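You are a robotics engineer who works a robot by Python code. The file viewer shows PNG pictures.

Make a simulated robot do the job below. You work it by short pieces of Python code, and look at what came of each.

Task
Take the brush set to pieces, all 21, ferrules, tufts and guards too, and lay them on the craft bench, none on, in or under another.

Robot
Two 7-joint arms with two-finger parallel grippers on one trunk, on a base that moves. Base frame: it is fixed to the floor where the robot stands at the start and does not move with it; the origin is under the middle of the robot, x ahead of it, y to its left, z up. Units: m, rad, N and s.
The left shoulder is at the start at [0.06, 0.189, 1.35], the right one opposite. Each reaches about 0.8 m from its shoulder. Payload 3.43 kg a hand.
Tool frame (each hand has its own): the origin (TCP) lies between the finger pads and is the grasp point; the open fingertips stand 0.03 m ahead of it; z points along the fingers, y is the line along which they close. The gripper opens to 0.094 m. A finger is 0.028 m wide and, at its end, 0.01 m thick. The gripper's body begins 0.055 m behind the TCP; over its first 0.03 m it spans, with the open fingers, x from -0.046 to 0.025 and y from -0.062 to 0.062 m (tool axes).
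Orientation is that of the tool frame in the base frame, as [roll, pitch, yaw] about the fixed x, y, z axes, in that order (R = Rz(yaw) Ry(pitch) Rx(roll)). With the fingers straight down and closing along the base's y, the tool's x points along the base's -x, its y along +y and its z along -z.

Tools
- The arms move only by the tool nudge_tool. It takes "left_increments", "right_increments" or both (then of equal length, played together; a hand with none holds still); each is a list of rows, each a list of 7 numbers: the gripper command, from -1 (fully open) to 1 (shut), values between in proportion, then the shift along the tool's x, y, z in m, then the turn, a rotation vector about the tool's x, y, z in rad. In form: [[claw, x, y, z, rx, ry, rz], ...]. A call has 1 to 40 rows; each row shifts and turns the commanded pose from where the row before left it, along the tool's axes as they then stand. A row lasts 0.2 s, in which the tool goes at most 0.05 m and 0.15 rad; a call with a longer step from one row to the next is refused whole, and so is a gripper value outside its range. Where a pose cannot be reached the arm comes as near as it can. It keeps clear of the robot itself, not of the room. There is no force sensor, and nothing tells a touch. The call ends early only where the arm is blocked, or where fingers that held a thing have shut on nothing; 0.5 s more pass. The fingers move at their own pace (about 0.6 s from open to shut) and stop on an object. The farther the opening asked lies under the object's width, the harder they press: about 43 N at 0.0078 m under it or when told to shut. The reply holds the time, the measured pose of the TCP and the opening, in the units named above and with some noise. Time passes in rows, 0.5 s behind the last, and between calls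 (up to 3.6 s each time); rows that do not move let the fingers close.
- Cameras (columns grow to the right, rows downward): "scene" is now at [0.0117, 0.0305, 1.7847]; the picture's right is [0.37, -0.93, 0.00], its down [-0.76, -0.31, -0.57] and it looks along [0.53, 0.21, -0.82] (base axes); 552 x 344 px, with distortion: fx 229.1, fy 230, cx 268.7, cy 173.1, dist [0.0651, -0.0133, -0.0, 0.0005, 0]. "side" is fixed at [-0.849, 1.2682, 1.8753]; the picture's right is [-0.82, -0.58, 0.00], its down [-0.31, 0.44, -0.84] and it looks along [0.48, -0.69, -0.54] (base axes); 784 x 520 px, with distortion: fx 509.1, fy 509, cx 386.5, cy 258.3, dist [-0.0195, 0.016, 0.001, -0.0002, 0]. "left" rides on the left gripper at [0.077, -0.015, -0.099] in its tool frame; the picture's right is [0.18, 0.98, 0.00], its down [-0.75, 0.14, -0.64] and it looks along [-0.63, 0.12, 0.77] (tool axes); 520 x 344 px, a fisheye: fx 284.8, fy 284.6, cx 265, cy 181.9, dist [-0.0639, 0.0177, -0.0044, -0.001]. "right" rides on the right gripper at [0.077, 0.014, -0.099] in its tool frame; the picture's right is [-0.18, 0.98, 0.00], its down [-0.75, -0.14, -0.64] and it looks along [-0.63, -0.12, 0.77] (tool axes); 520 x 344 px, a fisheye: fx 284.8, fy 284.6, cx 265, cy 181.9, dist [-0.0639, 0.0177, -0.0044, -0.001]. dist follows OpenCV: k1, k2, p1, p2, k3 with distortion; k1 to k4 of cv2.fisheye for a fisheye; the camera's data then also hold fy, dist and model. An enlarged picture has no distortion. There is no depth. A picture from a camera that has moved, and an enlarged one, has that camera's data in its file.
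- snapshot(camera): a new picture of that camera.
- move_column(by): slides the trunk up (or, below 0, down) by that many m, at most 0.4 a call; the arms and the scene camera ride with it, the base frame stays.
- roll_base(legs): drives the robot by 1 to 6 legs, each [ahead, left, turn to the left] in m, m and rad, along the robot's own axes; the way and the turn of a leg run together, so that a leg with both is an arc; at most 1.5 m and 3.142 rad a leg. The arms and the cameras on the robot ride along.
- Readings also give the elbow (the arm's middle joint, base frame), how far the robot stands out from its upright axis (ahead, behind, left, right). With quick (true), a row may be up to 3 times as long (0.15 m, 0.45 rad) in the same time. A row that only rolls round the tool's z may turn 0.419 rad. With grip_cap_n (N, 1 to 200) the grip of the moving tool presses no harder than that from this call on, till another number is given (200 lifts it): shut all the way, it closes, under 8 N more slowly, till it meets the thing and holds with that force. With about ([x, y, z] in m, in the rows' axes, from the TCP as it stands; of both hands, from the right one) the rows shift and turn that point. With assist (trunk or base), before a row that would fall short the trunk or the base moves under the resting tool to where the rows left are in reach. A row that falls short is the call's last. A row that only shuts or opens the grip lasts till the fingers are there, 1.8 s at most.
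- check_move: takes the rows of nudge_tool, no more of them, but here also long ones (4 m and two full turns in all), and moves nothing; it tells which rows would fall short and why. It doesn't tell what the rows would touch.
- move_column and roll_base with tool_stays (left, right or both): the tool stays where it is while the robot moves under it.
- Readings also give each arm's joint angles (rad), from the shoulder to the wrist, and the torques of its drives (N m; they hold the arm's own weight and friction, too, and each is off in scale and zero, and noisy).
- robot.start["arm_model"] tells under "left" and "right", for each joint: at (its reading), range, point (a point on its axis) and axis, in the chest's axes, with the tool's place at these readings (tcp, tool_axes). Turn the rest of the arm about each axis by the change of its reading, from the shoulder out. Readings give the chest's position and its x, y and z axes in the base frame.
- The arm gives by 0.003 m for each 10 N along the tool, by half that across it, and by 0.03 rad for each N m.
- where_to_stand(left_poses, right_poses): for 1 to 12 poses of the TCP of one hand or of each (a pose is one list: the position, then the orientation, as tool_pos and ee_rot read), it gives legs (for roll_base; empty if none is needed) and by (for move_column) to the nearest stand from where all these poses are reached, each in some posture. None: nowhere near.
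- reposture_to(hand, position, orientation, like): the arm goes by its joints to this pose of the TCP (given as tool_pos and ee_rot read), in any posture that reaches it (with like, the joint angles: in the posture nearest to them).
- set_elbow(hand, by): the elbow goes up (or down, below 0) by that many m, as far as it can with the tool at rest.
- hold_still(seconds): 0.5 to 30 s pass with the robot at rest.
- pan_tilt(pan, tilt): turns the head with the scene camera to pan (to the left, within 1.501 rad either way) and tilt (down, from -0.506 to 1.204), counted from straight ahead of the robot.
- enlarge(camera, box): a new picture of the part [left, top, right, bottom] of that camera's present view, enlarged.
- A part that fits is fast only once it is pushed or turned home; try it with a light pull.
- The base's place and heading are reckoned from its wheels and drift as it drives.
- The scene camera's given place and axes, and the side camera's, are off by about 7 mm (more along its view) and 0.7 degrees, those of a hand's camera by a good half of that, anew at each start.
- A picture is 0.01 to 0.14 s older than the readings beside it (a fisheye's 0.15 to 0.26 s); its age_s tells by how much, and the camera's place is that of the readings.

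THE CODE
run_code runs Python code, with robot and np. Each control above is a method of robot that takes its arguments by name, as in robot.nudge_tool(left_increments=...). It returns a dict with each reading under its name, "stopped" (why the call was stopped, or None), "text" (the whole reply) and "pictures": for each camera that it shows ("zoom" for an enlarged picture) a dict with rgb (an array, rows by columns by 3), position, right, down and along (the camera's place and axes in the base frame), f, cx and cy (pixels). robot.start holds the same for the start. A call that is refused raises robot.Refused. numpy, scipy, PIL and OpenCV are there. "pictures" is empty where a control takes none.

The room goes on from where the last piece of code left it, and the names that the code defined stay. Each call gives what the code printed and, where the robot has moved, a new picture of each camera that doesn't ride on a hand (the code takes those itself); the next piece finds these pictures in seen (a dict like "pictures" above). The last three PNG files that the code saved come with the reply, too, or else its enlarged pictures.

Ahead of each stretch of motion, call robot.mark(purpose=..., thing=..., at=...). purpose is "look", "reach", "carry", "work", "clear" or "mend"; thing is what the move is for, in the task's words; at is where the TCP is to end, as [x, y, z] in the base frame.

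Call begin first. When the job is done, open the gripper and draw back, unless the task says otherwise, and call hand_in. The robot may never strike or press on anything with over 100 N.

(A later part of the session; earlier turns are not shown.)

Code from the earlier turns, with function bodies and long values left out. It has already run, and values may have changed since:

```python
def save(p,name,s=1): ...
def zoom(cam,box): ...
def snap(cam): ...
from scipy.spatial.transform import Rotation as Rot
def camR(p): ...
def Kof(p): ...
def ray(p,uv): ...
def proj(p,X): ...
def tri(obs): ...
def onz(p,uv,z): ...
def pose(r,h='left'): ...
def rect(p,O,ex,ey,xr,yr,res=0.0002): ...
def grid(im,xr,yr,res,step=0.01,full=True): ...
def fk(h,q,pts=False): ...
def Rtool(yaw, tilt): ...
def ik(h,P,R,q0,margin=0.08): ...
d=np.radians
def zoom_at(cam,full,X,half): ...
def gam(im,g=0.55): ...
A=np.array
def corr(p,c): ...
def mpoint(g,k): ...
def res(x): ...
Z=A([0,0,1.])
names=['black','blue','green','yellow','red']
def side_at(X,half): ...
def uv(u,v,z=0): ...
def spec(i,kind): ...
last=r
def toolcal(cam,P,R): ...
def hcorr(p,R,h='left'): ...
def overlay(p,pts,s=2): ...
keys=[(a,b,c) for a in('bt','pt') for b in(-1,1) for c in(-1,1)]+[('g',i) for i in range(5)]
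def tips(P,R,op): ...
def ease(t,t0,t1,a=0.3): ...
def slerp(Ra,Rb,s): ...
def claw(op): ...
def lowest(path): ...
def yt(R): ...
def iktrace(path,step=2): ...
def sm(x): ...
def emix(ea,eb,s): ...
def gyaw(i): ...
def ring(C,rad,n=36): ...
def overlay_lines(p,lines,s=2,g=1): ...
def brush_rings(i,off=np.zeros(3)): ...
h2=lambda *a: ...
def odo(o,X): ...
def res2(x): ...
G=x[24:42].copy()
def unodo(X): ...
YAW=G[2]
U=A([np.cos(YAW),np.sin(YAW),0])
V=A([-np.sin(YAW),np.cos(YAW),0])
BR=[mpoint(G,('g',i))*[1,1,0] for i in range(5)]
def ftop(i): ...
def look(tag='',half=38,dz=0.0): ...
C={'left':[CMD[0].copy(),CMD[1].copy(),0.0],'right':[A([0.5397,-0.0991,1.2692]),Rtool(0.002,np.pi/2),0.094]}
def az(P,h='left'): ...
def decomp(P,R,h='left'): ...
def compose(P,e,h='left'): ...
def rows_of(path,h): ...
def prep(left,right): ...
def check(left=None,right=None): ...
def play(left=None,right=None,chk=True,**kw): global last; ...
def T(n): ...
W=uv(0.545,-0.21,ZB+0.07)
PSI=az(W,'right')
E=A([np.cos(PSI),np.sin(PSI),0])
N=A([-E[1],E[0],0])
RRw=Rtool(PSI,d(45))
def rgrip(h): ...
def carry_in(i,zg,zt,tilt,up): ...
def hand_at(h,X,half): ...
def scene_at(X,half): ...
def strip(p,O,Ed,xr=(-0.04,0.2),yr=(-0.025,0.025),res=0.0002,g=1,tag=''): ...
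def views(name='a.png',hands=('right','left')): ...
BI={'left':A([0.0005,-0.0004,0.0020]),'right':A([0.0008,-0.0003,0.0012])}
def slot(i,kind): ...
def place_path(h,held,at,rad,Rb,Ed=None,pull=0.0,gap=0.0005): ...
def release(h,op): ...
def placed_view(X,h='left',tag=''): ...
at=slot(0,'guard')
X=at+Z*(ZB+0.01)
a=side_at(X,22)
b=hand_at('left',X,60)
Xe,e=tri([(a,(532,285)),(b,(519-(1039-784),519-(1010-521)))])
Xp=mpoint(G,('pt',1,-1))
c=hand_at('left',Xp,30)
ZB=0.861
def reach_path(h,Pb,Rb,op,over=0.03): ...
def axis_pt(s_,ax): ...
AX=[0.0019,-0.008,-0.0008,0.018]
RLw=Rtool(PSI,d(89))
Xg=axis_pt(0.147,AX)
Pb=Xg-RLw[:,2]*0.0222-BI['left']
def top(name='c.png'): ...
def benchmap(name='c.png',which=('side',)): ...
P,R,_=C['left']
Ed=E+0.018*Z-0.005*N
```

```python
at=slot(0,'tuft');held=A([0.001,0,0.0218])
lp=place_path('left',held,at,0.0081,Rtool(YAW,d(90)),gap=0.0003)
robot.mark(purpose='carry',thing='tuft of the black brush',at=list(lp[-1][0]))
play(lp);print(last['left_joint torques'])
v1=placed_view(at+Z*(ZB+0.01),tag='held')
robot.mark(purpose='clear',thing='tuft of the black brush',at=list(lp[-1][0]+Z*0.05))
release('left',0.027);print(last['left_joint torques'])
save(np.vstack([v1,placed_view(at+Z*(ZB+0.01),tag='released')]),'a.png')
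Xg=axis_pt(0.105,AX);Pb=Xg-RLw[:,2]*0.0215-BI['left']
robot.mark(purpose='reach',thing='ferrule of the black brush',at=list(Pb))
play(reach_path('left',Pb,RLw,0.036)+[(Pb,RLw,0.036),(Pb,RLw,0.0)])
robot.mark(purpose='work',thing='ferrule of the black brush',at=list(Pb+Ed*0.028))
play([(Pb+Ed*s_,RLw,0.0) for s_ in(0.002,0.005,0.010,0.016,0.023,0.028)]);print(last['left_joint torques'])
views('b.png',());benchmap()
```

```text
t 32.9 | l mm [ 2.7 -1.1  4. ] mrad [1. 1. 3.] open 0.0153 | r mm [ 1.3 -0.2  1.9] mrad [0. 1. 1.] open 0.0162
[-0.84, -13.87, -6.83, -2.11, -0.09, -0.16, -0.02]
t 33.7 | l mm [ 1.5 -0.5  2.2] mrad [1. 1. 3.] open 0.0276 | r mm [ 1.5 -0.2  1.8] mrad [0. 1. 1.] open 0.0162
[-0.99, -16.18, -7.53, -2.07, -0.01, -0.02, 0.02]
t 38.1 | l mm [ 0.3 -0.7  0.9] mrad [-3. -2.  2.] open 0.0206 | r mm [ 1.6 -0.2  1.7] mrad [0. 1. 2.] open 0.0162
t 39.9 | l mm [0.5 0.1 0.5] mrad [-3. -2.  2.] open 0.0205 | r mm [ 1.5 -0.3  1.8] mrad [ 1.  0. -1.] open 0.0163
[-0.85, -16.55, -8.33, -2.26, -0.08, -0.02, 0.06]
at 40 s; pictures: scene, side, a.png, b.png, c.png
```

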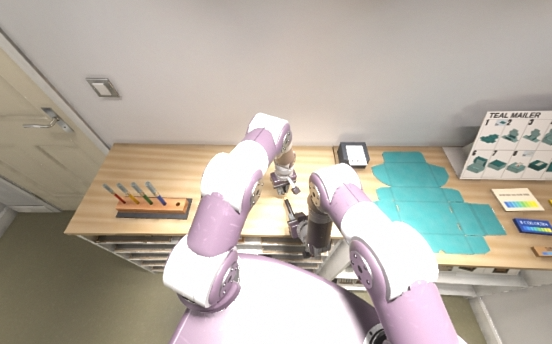

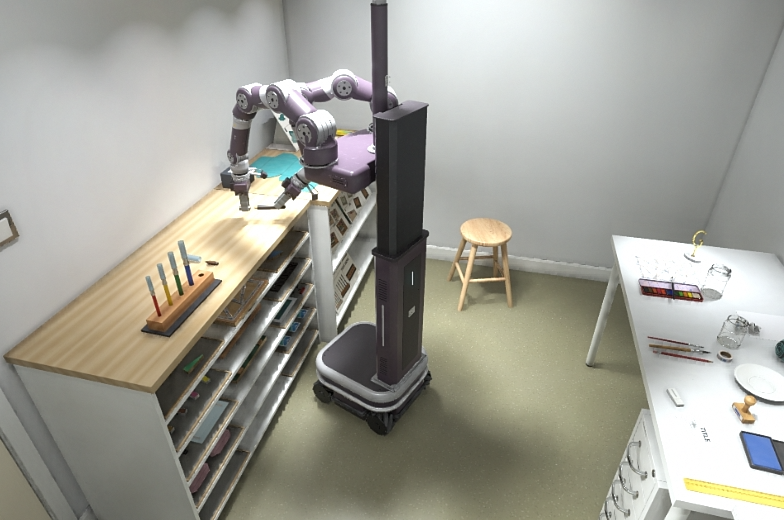

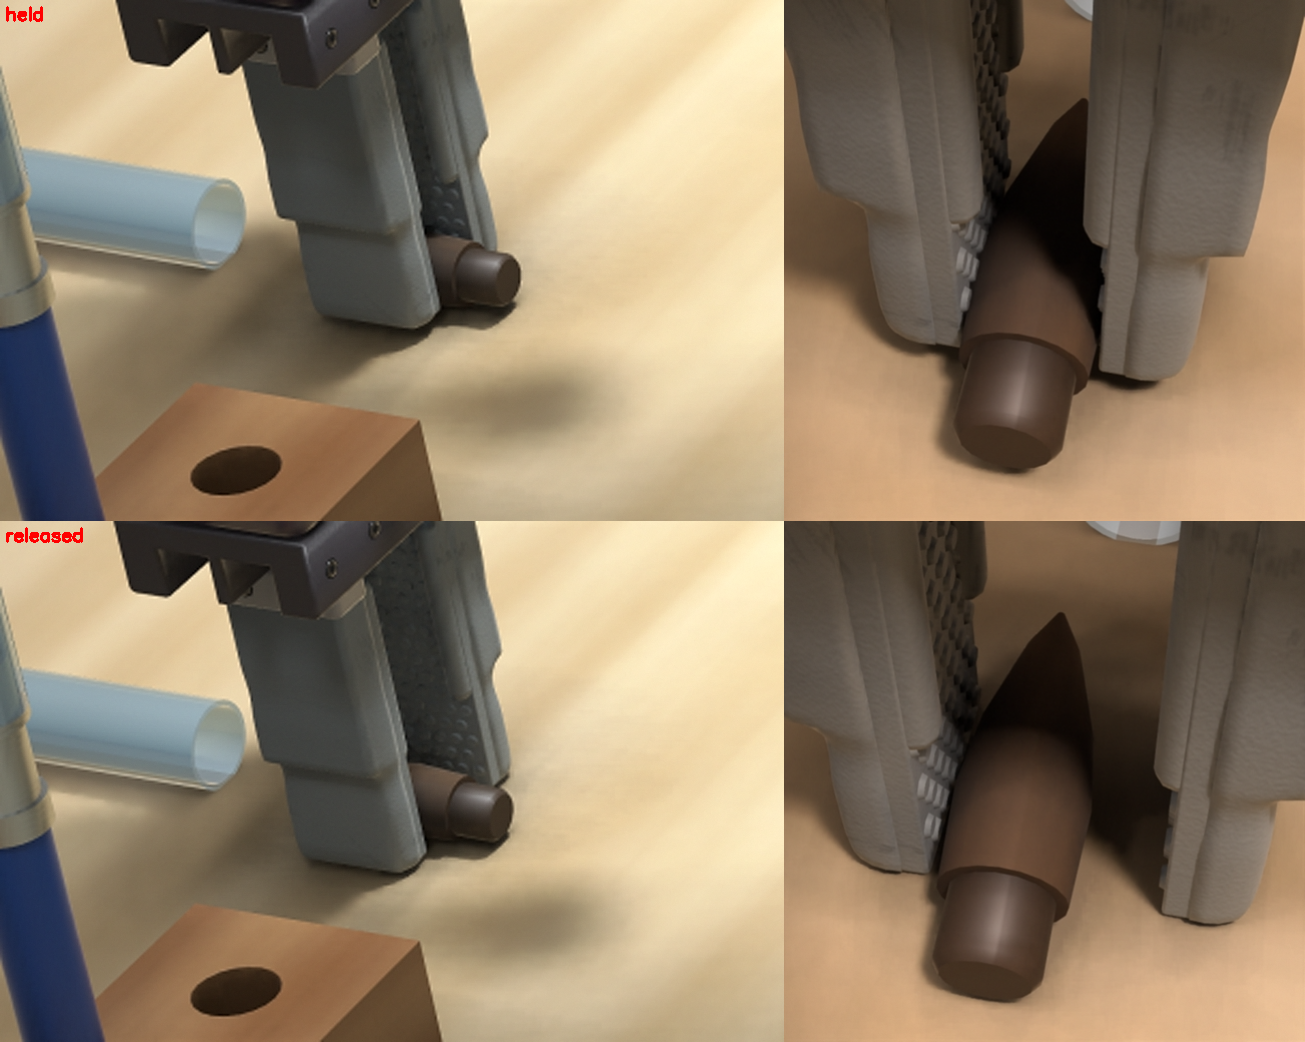

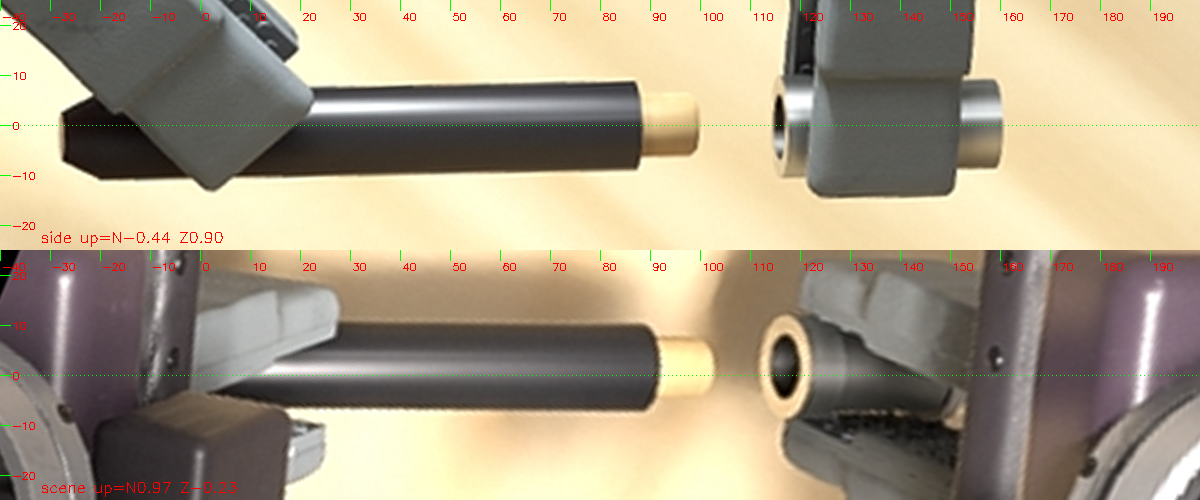

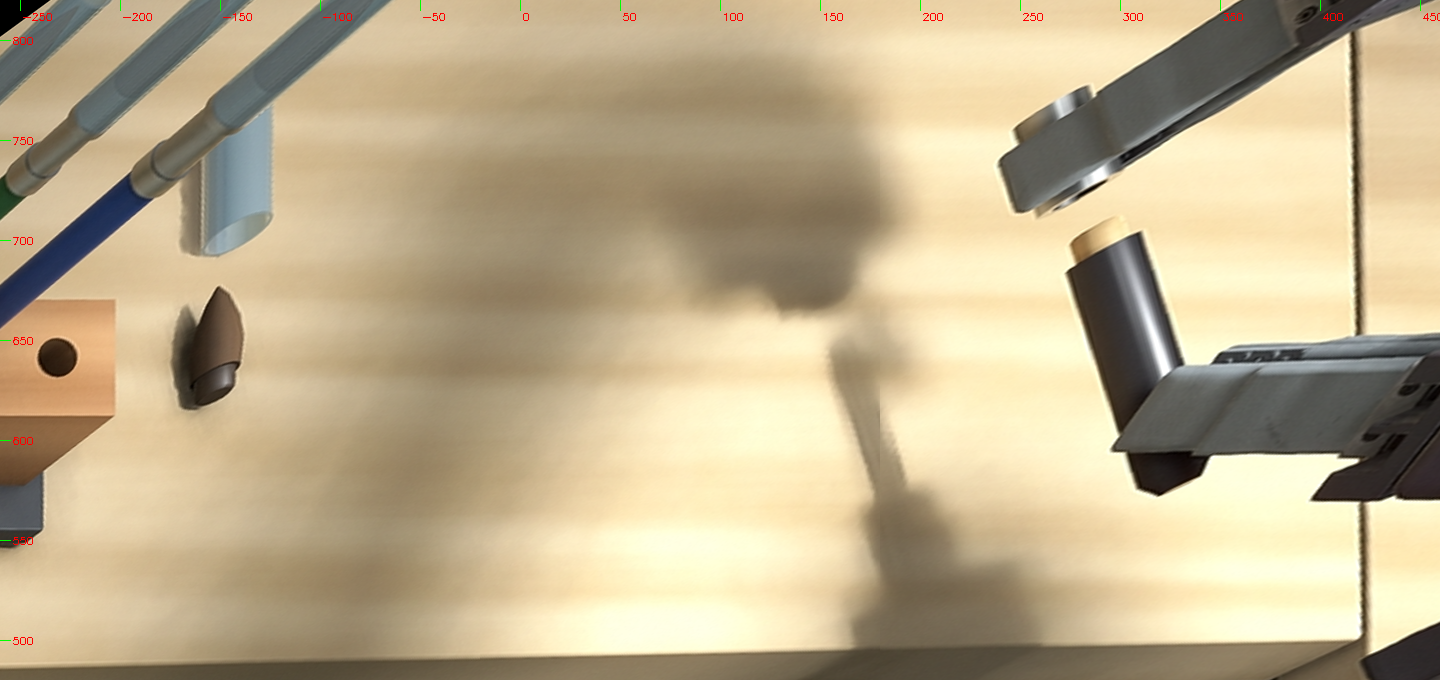

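```python
ZB=0.862;BI['left']=A([0.0008,-0.0005,0.0012])
def lay_pair(i,hl,hr):
    dh=0.018-0.002*i
    lp=place_path('left',A([-0.004+0.001*i,0,hl]),slot(i,'ferrule'),dh/2+0.0016,Rtool(YAW,d(90)),gap=0.0008)
    rp=place_path('right',rgrip(hr),slot(i,'handle'),dh/2,Rtool(YAW,d(45)+AX[3]+0.005),gap=max(0.001,hr+0.002-dh/2))
    robot.mark(purpose='carry',thing='ferrule and handle of the %s brush'%names[i],at=list(lp[-1][0]))
    play(lp,rp);print(last['left_joint torques'][1],last['right_joint torques'][1])
    robot.mark(purpose='clear',thing='ferrule and handle of the %s brush'%names[i],at=list(lp[-1][0]))
    play([(lp[-1][0],lp[-1][1],dh+0.013)],[(rp[-1][0],rp[-1][1],dh+0.010)],chk=False);print(last['left_joint torques'][1],last['right_joint torques'][1])
    return np.vstack([placed_view(slot(i,'ferrule')+Z*(ZB+0.01)),placed_view(slot(i,'handle')+U*0.02+Z*(ZB+0.01),'right')])
def fetch_paths(i):
    dh=0.018-0.002*i;zg=(ftop(i)-0.012+G[10+i])/2+0.0015;zt=0.029-max(dh/2+0.0017-0.0015,0.006)
    Rb=Rtool(gyaw(i),0.0);Pb=BR[i]+Z*zg-Rb[:,2]*zt-A([0.0005,-0.0012,0.0018]);back=Rb[:,2]*0.05
    Pa,Ra,oa=C['left'];ea,eb=decomp(Pa,Ra),decomp(Pb,Rb);lp=[];D=Pb-back-Pa;op=dh+0.022
    for t in T(20):
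        p=Pa+D*A([ease(t,0.5,3.2),ease(t,0.5,3.2),ease(t,0,2.2)])+back*ease(t,2.8,4.0,0.5)
        R=compose(p,emix(ea,eb,ease(t,0.45,3.6,0.2)))
        lp.append((p,R,oa if t<0.9 else op))
    lp+=[lp[-1]]
    Pa,Ra,oa=C['right'];Pr=W-RRw@rgrip(0.008)-RRw[:,2]*0.055;rp=[]
    for t in T(12):
        rp.append((Pa+(Pr-Pa)*A([ease(t,0.5,2.4),ease(t,0.5,2.4),ease(t,0,1.4)]),slerp(Ra,RRw,ease(t,0.5,2.4)),oa if t<0.9 else dh+0.024))
    return lp,rp,zg,zt
save(lay_pair(0,0.0215,0.0065),'a.png')
lp,rp,zg,zt=fetch_paths(1)
robot.mark(purpose='reach',thing='blue brush',at=list(lp[-1][0]))
play(lp,rp);print(last['left_joint angles'])
save(look(),'b.png');benchmap('c.png',('side','scene'))
```

```text
t 42.6 | l mm [ 0.4  0.4 -0.3] mrad [-4. -2.  3.] open 0.0205 | r mm [ 0.8 -0.3  2.1] mrad [1. 3. 4.] open 0.0163
-13.06 -13.52
t 43.2 | l mm [ 0.8 -0.  -0.9] mrad [-4. -2.  3.] open 0.0315 | r mm [0.8 0.2 2.1] mrad [-2.  6.  3.] open 0.0284
-14.54 -14.24
t 47.9 | l mm [-1.4 -0.   0.1] mrad [ 1. -3.  3.] open 0.0384 | r mm [ 1.1 -2.1  1. ] mrad [-6.  4. -3.] open 0.0401
[1.154, 0.948, 1.311, 0.916, -0.044, -1.609, 0.0]
at 48 s; pictures: scene, side, a.png, b.png, c.png
```

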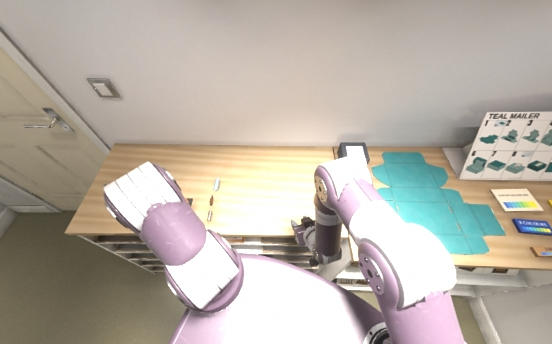

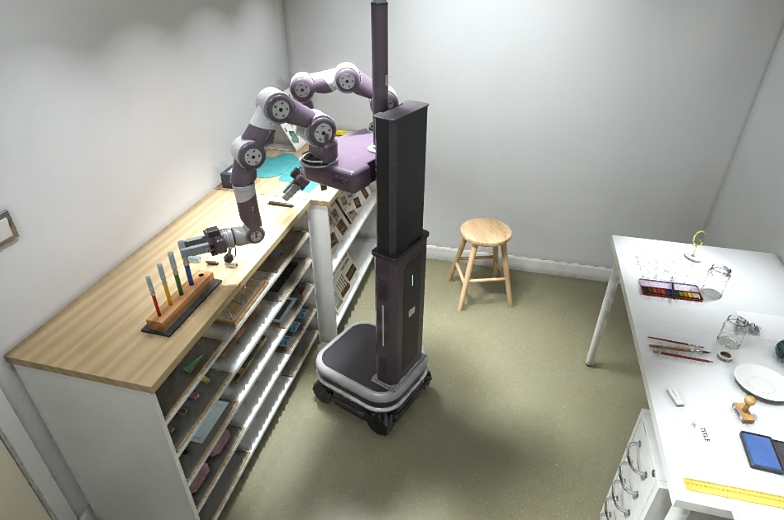

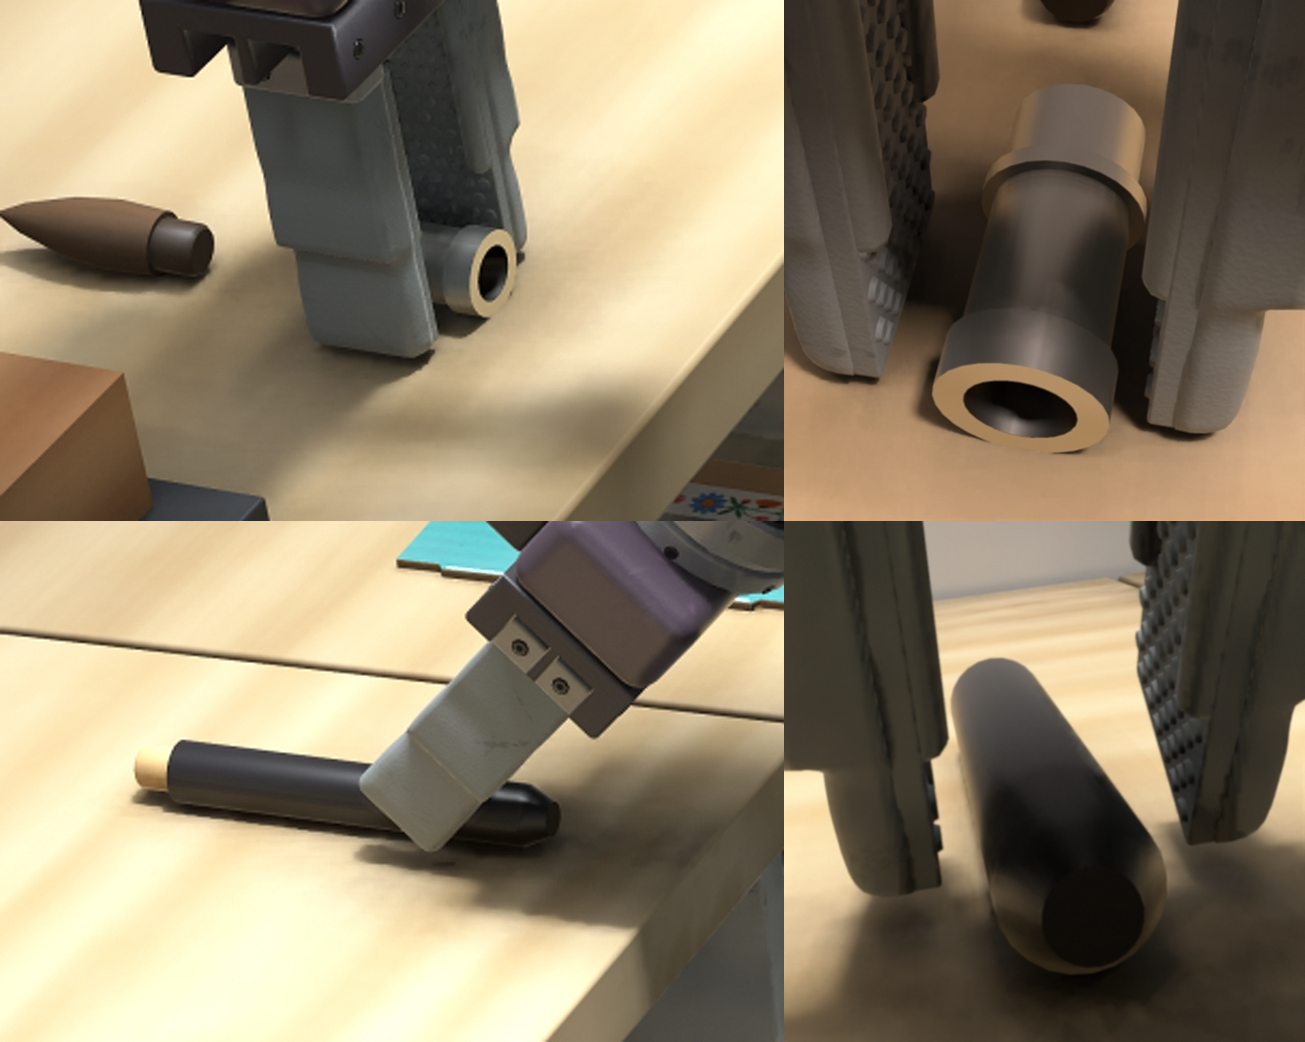

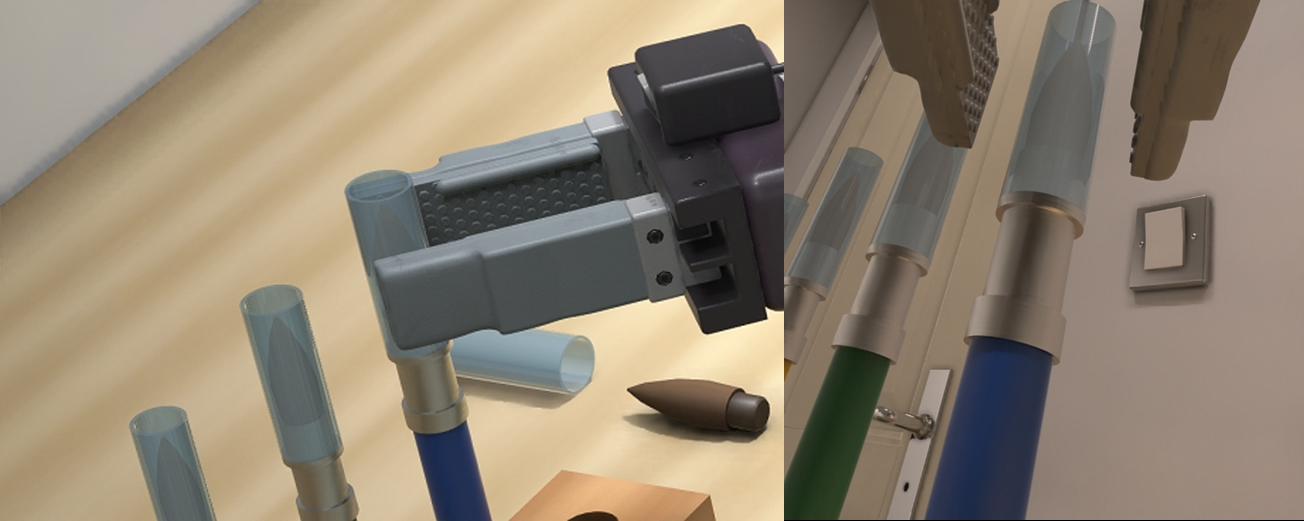

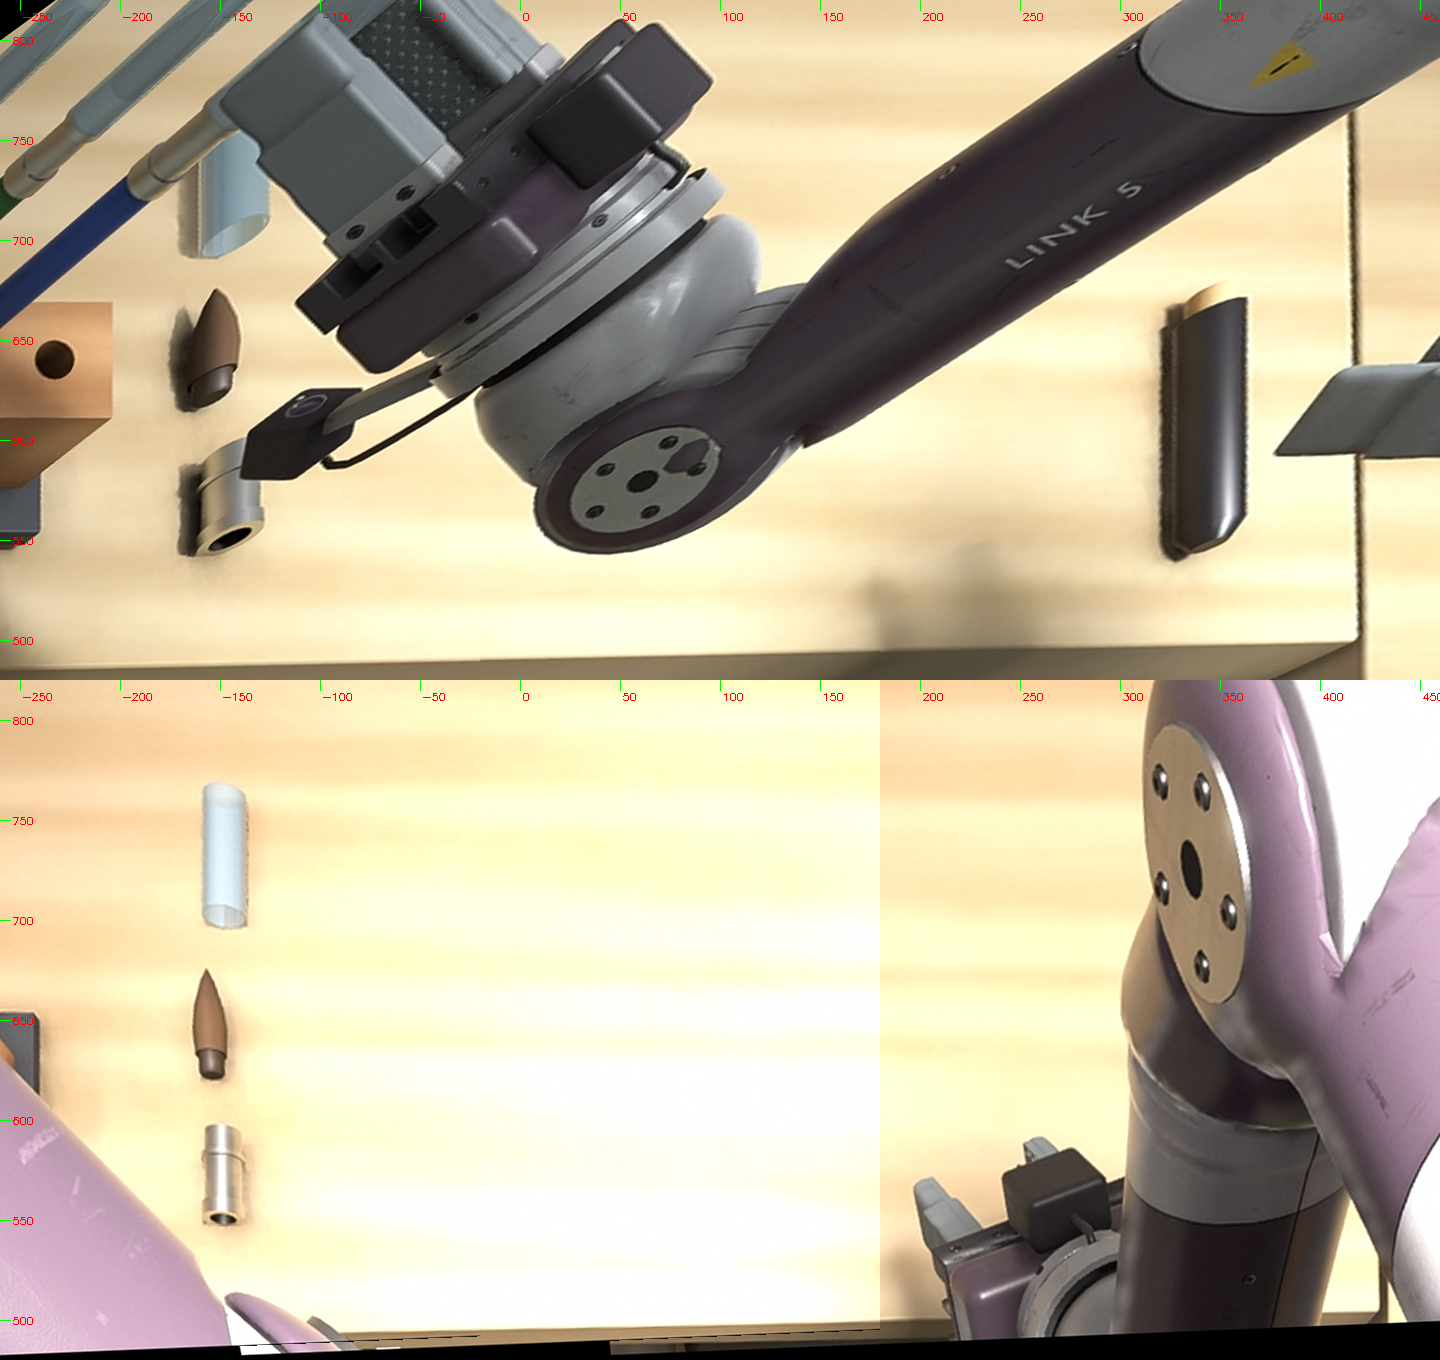

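```python
def take(i,fix=0.0):
    global zg,zt
    P,R,o=C['left'];P=P+R[:,1]*fix
    play(([(P,R,o)] if fix else [])+[(P,R,0.0)],chk=False)
    dg=0.0214-0.002*i;assert abs(last['left_opening']-dg)<0.003
    Pm,Rm=pose(last);X=(BR[i]+Z*Pm[2]-Pm)@Rm;zg=Pm[2]+Rm[2,2]*X[2];zt=X[2];print('in hand',X,zg)
    lp=carry_in(i,zg,zt+0.0015,d(0.7),0.043)
    robot.mark(purpose='carry',thing='%s brush'%names[i],at=list(lp[-1][0]))
    play(lp)
    views('a.png',('right',))
    save(overlay(side_at(BR[2]+Z*0.93,65),[mpoint(G,k) for k in keys],1),'b.png')
take(1,-0.0012)
```

```text
t 49.5 | l mm [-0.3  0.3  0.4] mrad [-4.  1.  2.] open 0.0193 | r mm [ 1.2 -2.   0.9] mrad [-6.  4. -3.] open 0.0401
in hand [-0.0001 -0.0002  0.0198] 1.0424257438922473
t 54.4 | l mm [1.3 0.4 0.3] mrad [1. 1. 3.] open 0.0193 | r mm [ 1.3 -2.3  0.9] mrad [-6.  4. -3.] open 0.0401
at 54 s; pictures: scene, side, a.png, b.png
```

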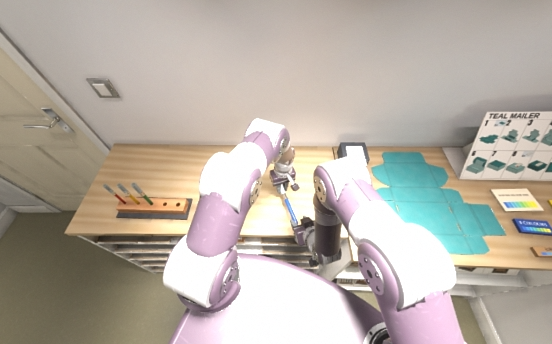

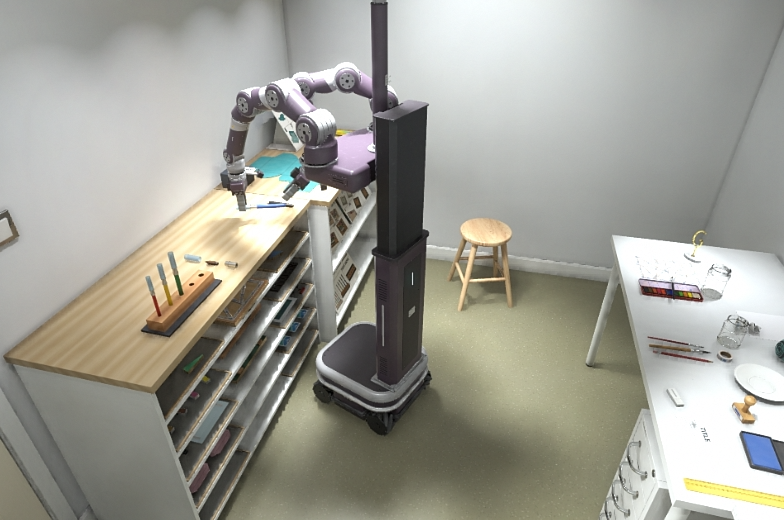

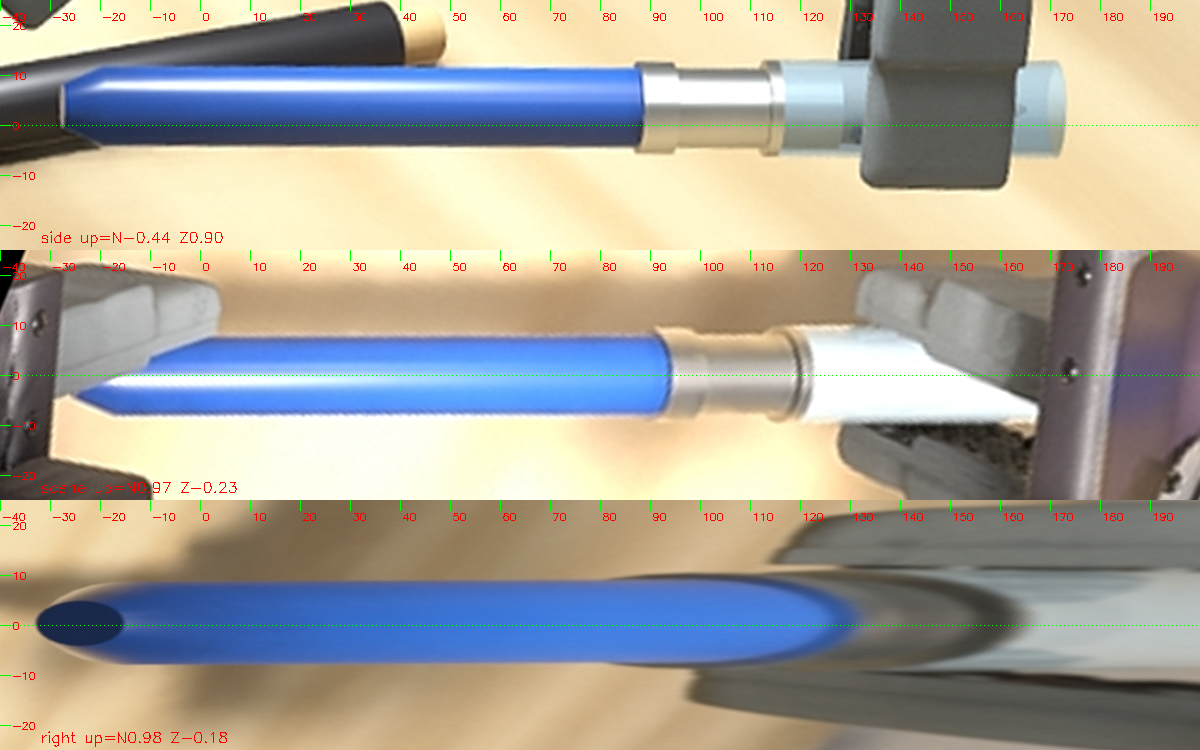

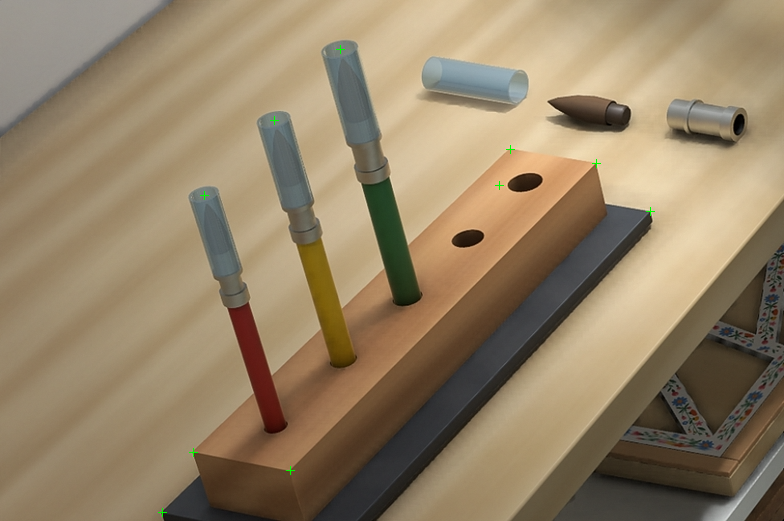

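```python
def set_axis(s0,c0,s1,c1,at1=0.15):
    global AX,Ed
    M=np.linalg.inv([[-0.44,0.9],[0.97,-0.23]]);a=M@[s0,c0]/1000;b=M@[s1,c1]/1000
    AX=[a[0],(b[0]-a[0])/at1,a[1]-0.0012,(b[1]-a[1])/at1];Ed=E+N*AX[1]+Z*AX[3];print(AX)
def pull_rows(P,R,L):
    ss=[0.002,0.006,0.012];v=0.008
    while ss[-1]<L-1e-6: ss.append(min(L,ss[-1]+v));v=min(v+0.004,0.016)
    return [(P+Ed*s_,R,0.0) for s_ in ss]
def hold_and_guard(i):
    global hg,hr
    dh=0.018-0.002*i
    Pa,Ra,oa=C['right'];Pb=axis_pt(0,AX)-RRw@rgrip(0.0075)-A([0.0012,-0.0004,0.0015])
    robot.mark(purpose='reach',thing='handle of the %s brush'%names[i],at=list(Pb))
    play(right=[(Pa+(Pb-Pa)*ease(t,0,0.8),RRw,oa) for t in T(5)]+[(Pb,RRw,0.0)])
    assert abs(last['right_opening']-dh+0.0015)<0.0025
    P,R=pose(last);hg=(axis_pt((P-W)@E,AX)-P)@R[:,2]
    P,R=pose(last,'right');hr=axis_pt(0,AX)[2]-(P+R@rgrip(0))[2];print('hg',hg,'hr',hr)
    P,R,_=C['left'];L=0.055-0.004*i+0.010
    robot.mark(purpose='work',thing='guard of the %s brush'%names[i],at=list(P+Ed*L))
    play(pull_rows(P,R,L))
def wide(name='a.png'):
    M=W+E*0.11
    save(np.vstack([strip(side_at(M,55),W,E,(-0.04,0.26),res=0.00022,tag='side'),strip(scene_at(M,55),W,E,(-0.04,0.26),res=0.00022,tag='scene')]),name)
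set_axis(3.9,0,3.3,0.25)
hold_and_guard(1);wide()
```

```text
[np.float64(0.0011622181912412544), np.float64(0.0007514900233221043), np.float64(0.0037015288934957244), np.float64(-0.0040770493219314165)]
t 56.1 | l mm [1.7 0.4 0.4] mrad [ 2. -3. -1.] open 0.0193 | r mm [ 1.4 -0.9  0.4] mrad [-4. -2. -2.] open 0.0141
hg 0.018602011304708014 hr 0.008621474272549001
t 58.1 | l mm [0.4 0.4 1.4] mrad [1. 1. 4.] open 0.0193 | r mm [ 1.2 -0.7  0.4] mrad [-6. -3. -6.] open 0.0141
at 58 s; pictures: scene, side, a.png
```

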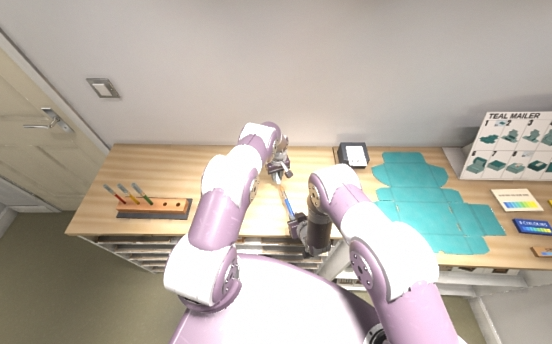

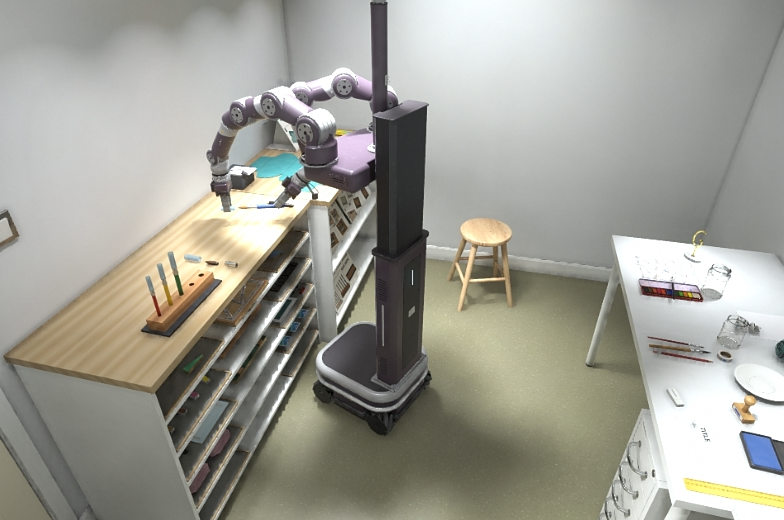

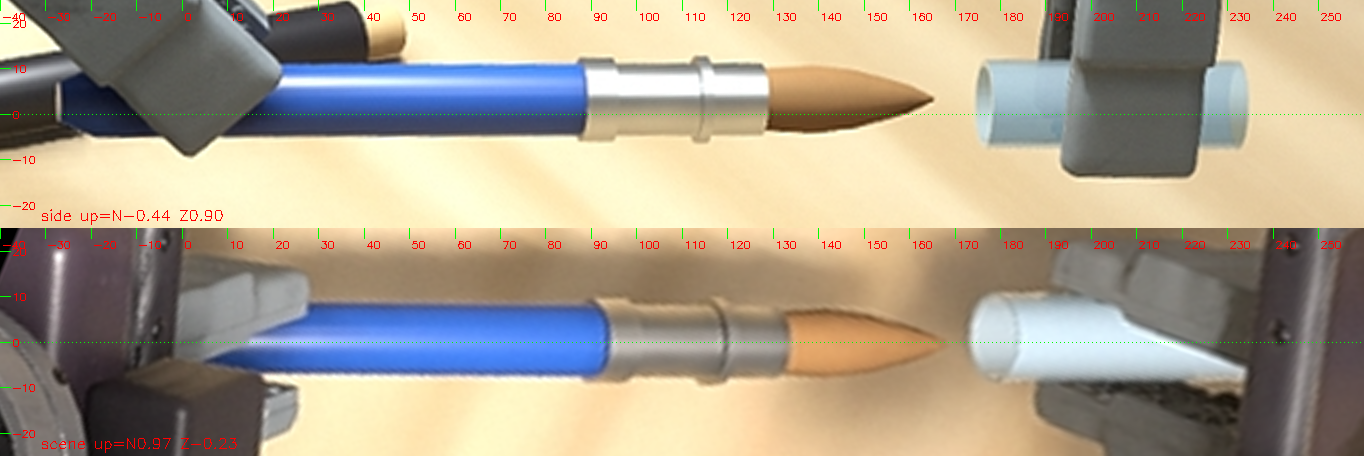

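```python
def lay(i,kind,hz,rad):
    at=slot(i,kind);gap=max(0.0008,0.029-hz+0.0015-rad)
    tilt=yt(C['left'][1])[1]+AX[3]
    lp=place_path('left',A([0.001,0,hz]),at,rad,Rtool(YAW,tilt),gap=gap)
    robot.mark(purpose='carry',thing='%s of the %s brush'%(kind,names[i]),at=list(lp[-1][0]))
    play(lp);t0=last['left_joint torques'][1];assert last['left_opening']>2*rad-0.004
    robot.mark(purpose='clear',thing='%s of the %s brush'%(kind,names[i]),at=list(lp[-1][0]))
    release('left',2*rad+0.011);print('gap',gap,'tq',t0,last['left_joint torques'][1])
    return placed_view(at+Z*(ZB+0.01),tag=kind)
def pull_part(i,kind):
    if kind=='tuft': s_=0.1305-0.003*i+0.017;dia=0.0166-0.0019*i
    else: s_=0.105-0.001*i;dia=0.021-0.002*i
    R=Rtool(PSI+AX[1],np.pi/2-AX[3]);Xg=axis_pt(s_,AX);Pb=Xg-R[:,2]*(0.029-max(0.005,dia/2-0.002))-BI['left'];op=dia+0.017
    robot.mark(purpose='reach',thing='%s of the %s brush'%(kind,names[i]),at=list(Pb))
    play(reach_path('left',Pb,R,op)+[(Pb,R,op),(Pb,R,0.0)])
    assert abs(last['left_opening']-dia)<0.003
    P,Rm=pose(last);hz=(Xg-P)@Rm[:,2];print('hz',hz,'s',(P-W)@E)
    robot.mark(purpose='work',thing='%s of the %s brush'%(kind,names[i]),at=list(Pb+Ed*0.024))
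    play(pull_rows(Pb,R,0.024));return hz
save(lay(1,'guard',hg,0.0097),'b.png');ht=pull_part(1,'tuft');wide()
```

```text
t 60.6 | l mm [0.1 0.5 1.5] mrad [ 0. -2.  2.] open 0.0193 | r mm [ 1.3 -0.6  0.4] mrad [-6. -2. -6.] open 0.0141
t 61.3 | l mm [-1.4  0.  -0.1] mrad [-1. -0.  2.] open 0.0304 | r mm [ 1.3 -0.7  0.4] mrad [-6. -2. -6.] open 0.0141
gap 0.002197988695291987 tq -17.37 -16.98
t 65.8 | l mm [1.1 0.9 1. ] mrad [-5.  1.  5.] open 0.0137 | r mm [-0.1 -0.7  1.1] mrad [-3. -1.  4.] open 0.0141
hz 0.023498456570001113 s 0.1456773228883364
t 67.4 | l mm [1.3 0.5 0.4] mrad [-6.  3.  5.] open 0.0137 | r mm [ 0.3 -0.5  0.8] mrad [-6.  0. -1.] open 0.0141
at 67 s; pictures: scene, side, b.png, a.png
```

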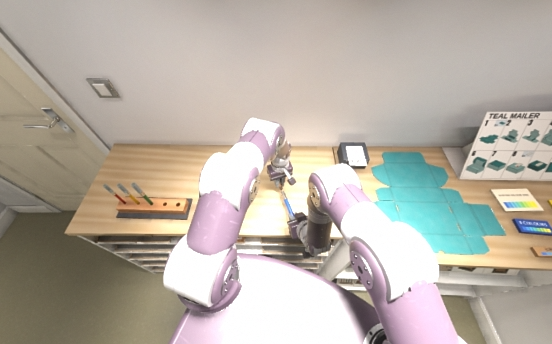

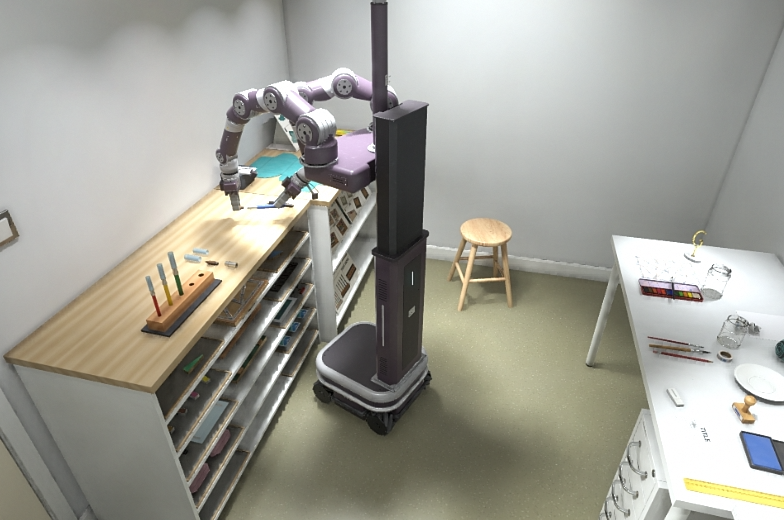

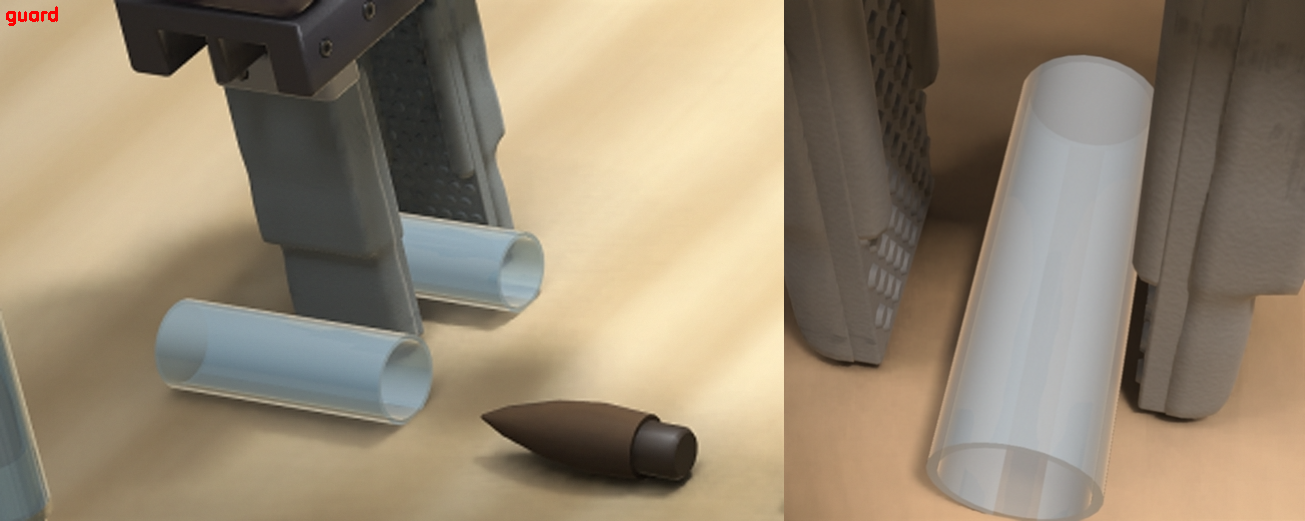

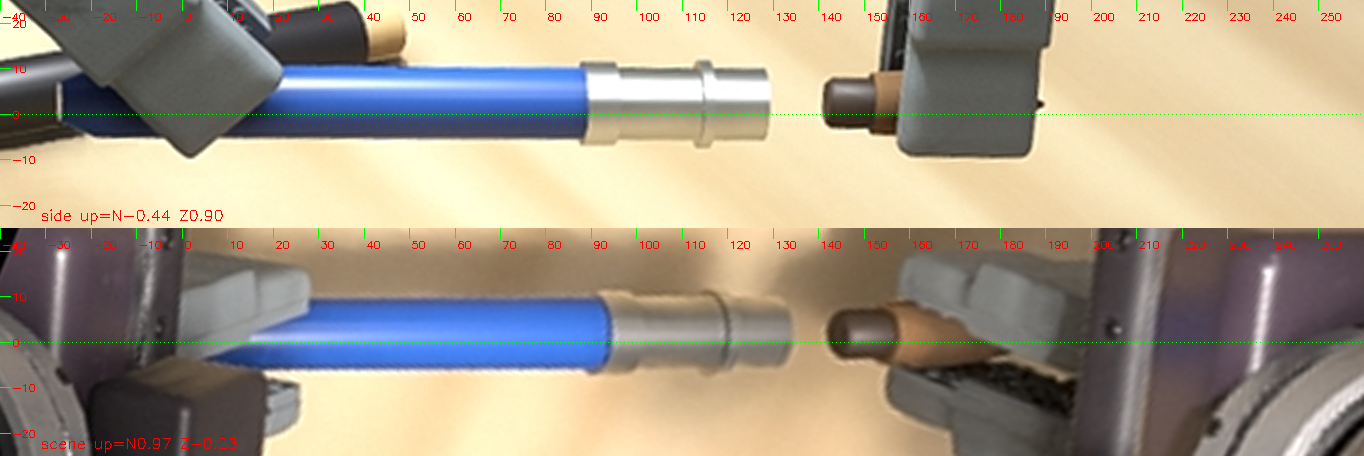

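```python
save(lay(1,'tuft',ht,0.0072),'b.png');set_axis(3.2,1.0,2.2,1.8);hf=pull_part(1,'ferrule');wide()
```

```text
t 69.9 | l mm [0.9 0.1 0.1] mrad [-1. -7.  3.] open 0.0137 | r mm [ 0.3 -0.3  0.8] mrad [-6.  0. -1.] open 0.0141
t 70.5 | l mm [ 1.   0.5 -0.1] mrad [-3. -8.  3.] open 0.0257 | r mm [ 0.3 -0.3  0.8] mrad [-6.  0. -1.] open 0.0141
gap 0.0008 tq -16.01 -15.66
[np.float64(0.002119720134749936), np.float64(0.004232530016411851), np.float64(0.0033918631769888578), np.float64(-0.005338170510494946)]
t 74.8 | l mm [ 0.9 -1.4  0.6] mrad [-3.  1.  0.] open 0.0186 | r mm [-0.2 -0.8  0.9] mrad [-5.  0.  4.] open 0.0141
hz 0.020858339960377503 s 0.10362693831725017
t 76.3 | l mm [ 2.4 -0.5  1. ] mrad [-0. -3.  3.] open 0.0186 | r mm [ 1.4 -2.  -0. ] mrad [-6.  0. -1.] open 0.0141
at 76 s; pictures: scene, side, b.png, a.png
```

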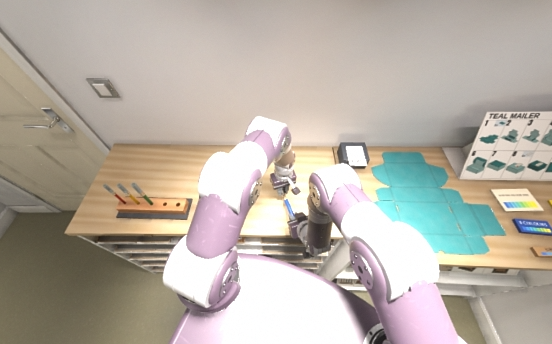

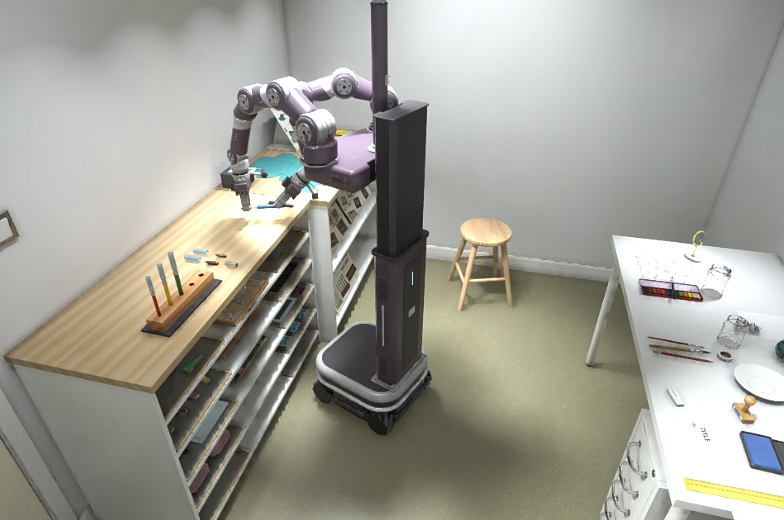

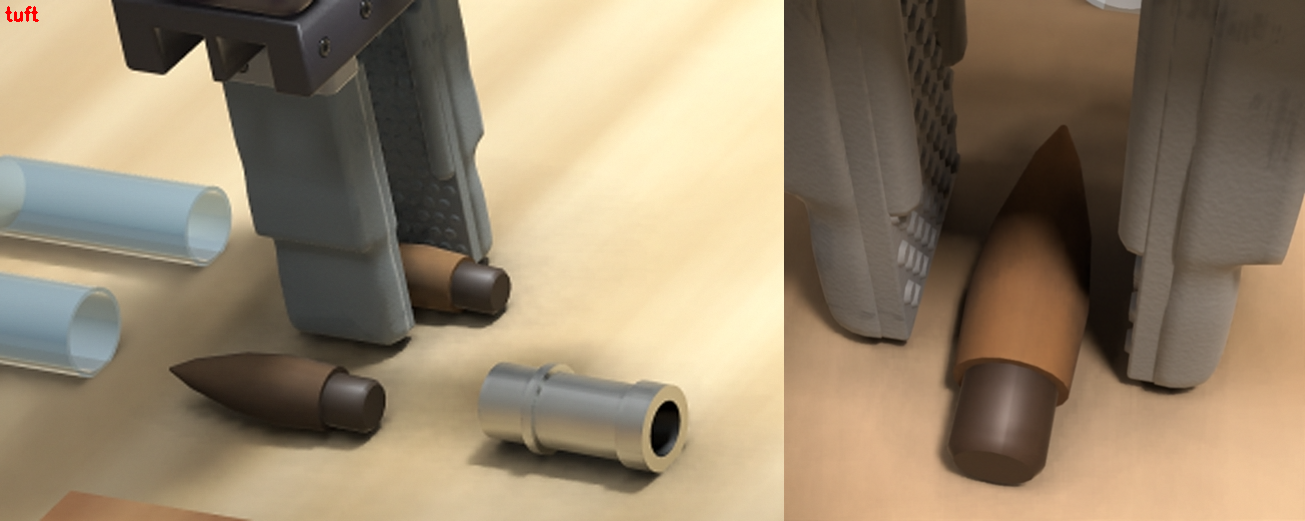

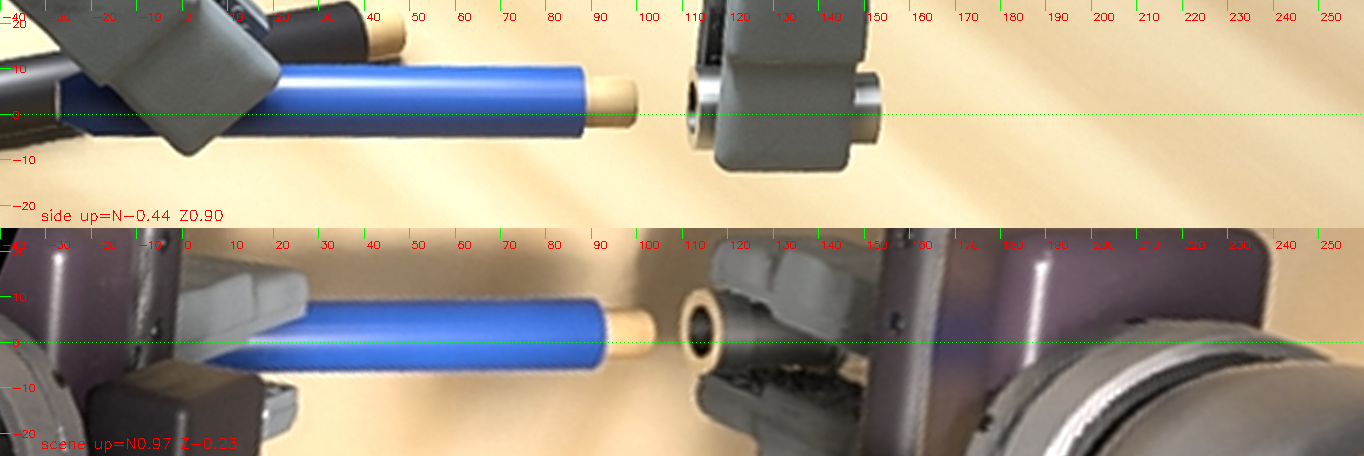

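```python
def finish_and_fetch(i):
    global zg,zt
    save(lay_pair(i,hf,hr-0.001),'a.png')
    lp,rp,zg,zt=fetch_paths(i+1)
    robot.mark(purpose='reach',thing='%s brush'%names[i+1],at=list(lp[-1][0]))
    play(lp,rp);print(last['left_joint angles'])
    Pm,Rm=pose(last);print('brush in tool',(BR[i+1]+Z*Pm[2]-Pm)@Rm)
    save(look(),'b.png');benchmap('c.png',('side',))
finish_and_fetch(1)
```

```text
t 79.1 | l mm [-0.  -1.   1.1] mrad [-4.  2.  2.] open 0.0186 | r mm [-0.6 -1.7 -0.1] mrad [-1.  2. -2.] open 0.0141
-13.43 -13.86
t 79.9 | l mm [ 0.4 -0.9  0.4] mrad [-2. -3. -0.] open 0.0294 | r mm [-0.1 -1.5  0.2] mrad [-2.  3. -2.] open 0.0262
-13.65 -14.2
Traceback (most recent call last):
  File "code35", line 6, in finish_and_fetch
    play(lp,rp);print(last['left_joint angles'])
    ~~~~^^^^^^^
  File "code21", line 32, in play
    if chk: assert check(left,right)
                   ~~~~~^^^^^^^^^^^^
  File "code21", line 27, in check
    t=robot.check_move(**prep(left,right)[1])['text']
                         ~~~~^^^^^^^^^^^^
  File "code21", line 22, in prep
    assert m[0]<=0.05 and m[1]<=0.15,(h,m)
           ^^^^^^^^^^^^^^^^^^^^^^^^^
AssertionError: ('left', (np.float64(0.0316804324102321), np.float64(0.15530834067721527)))
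at 80 s; pictures: scene, side, a.png
```

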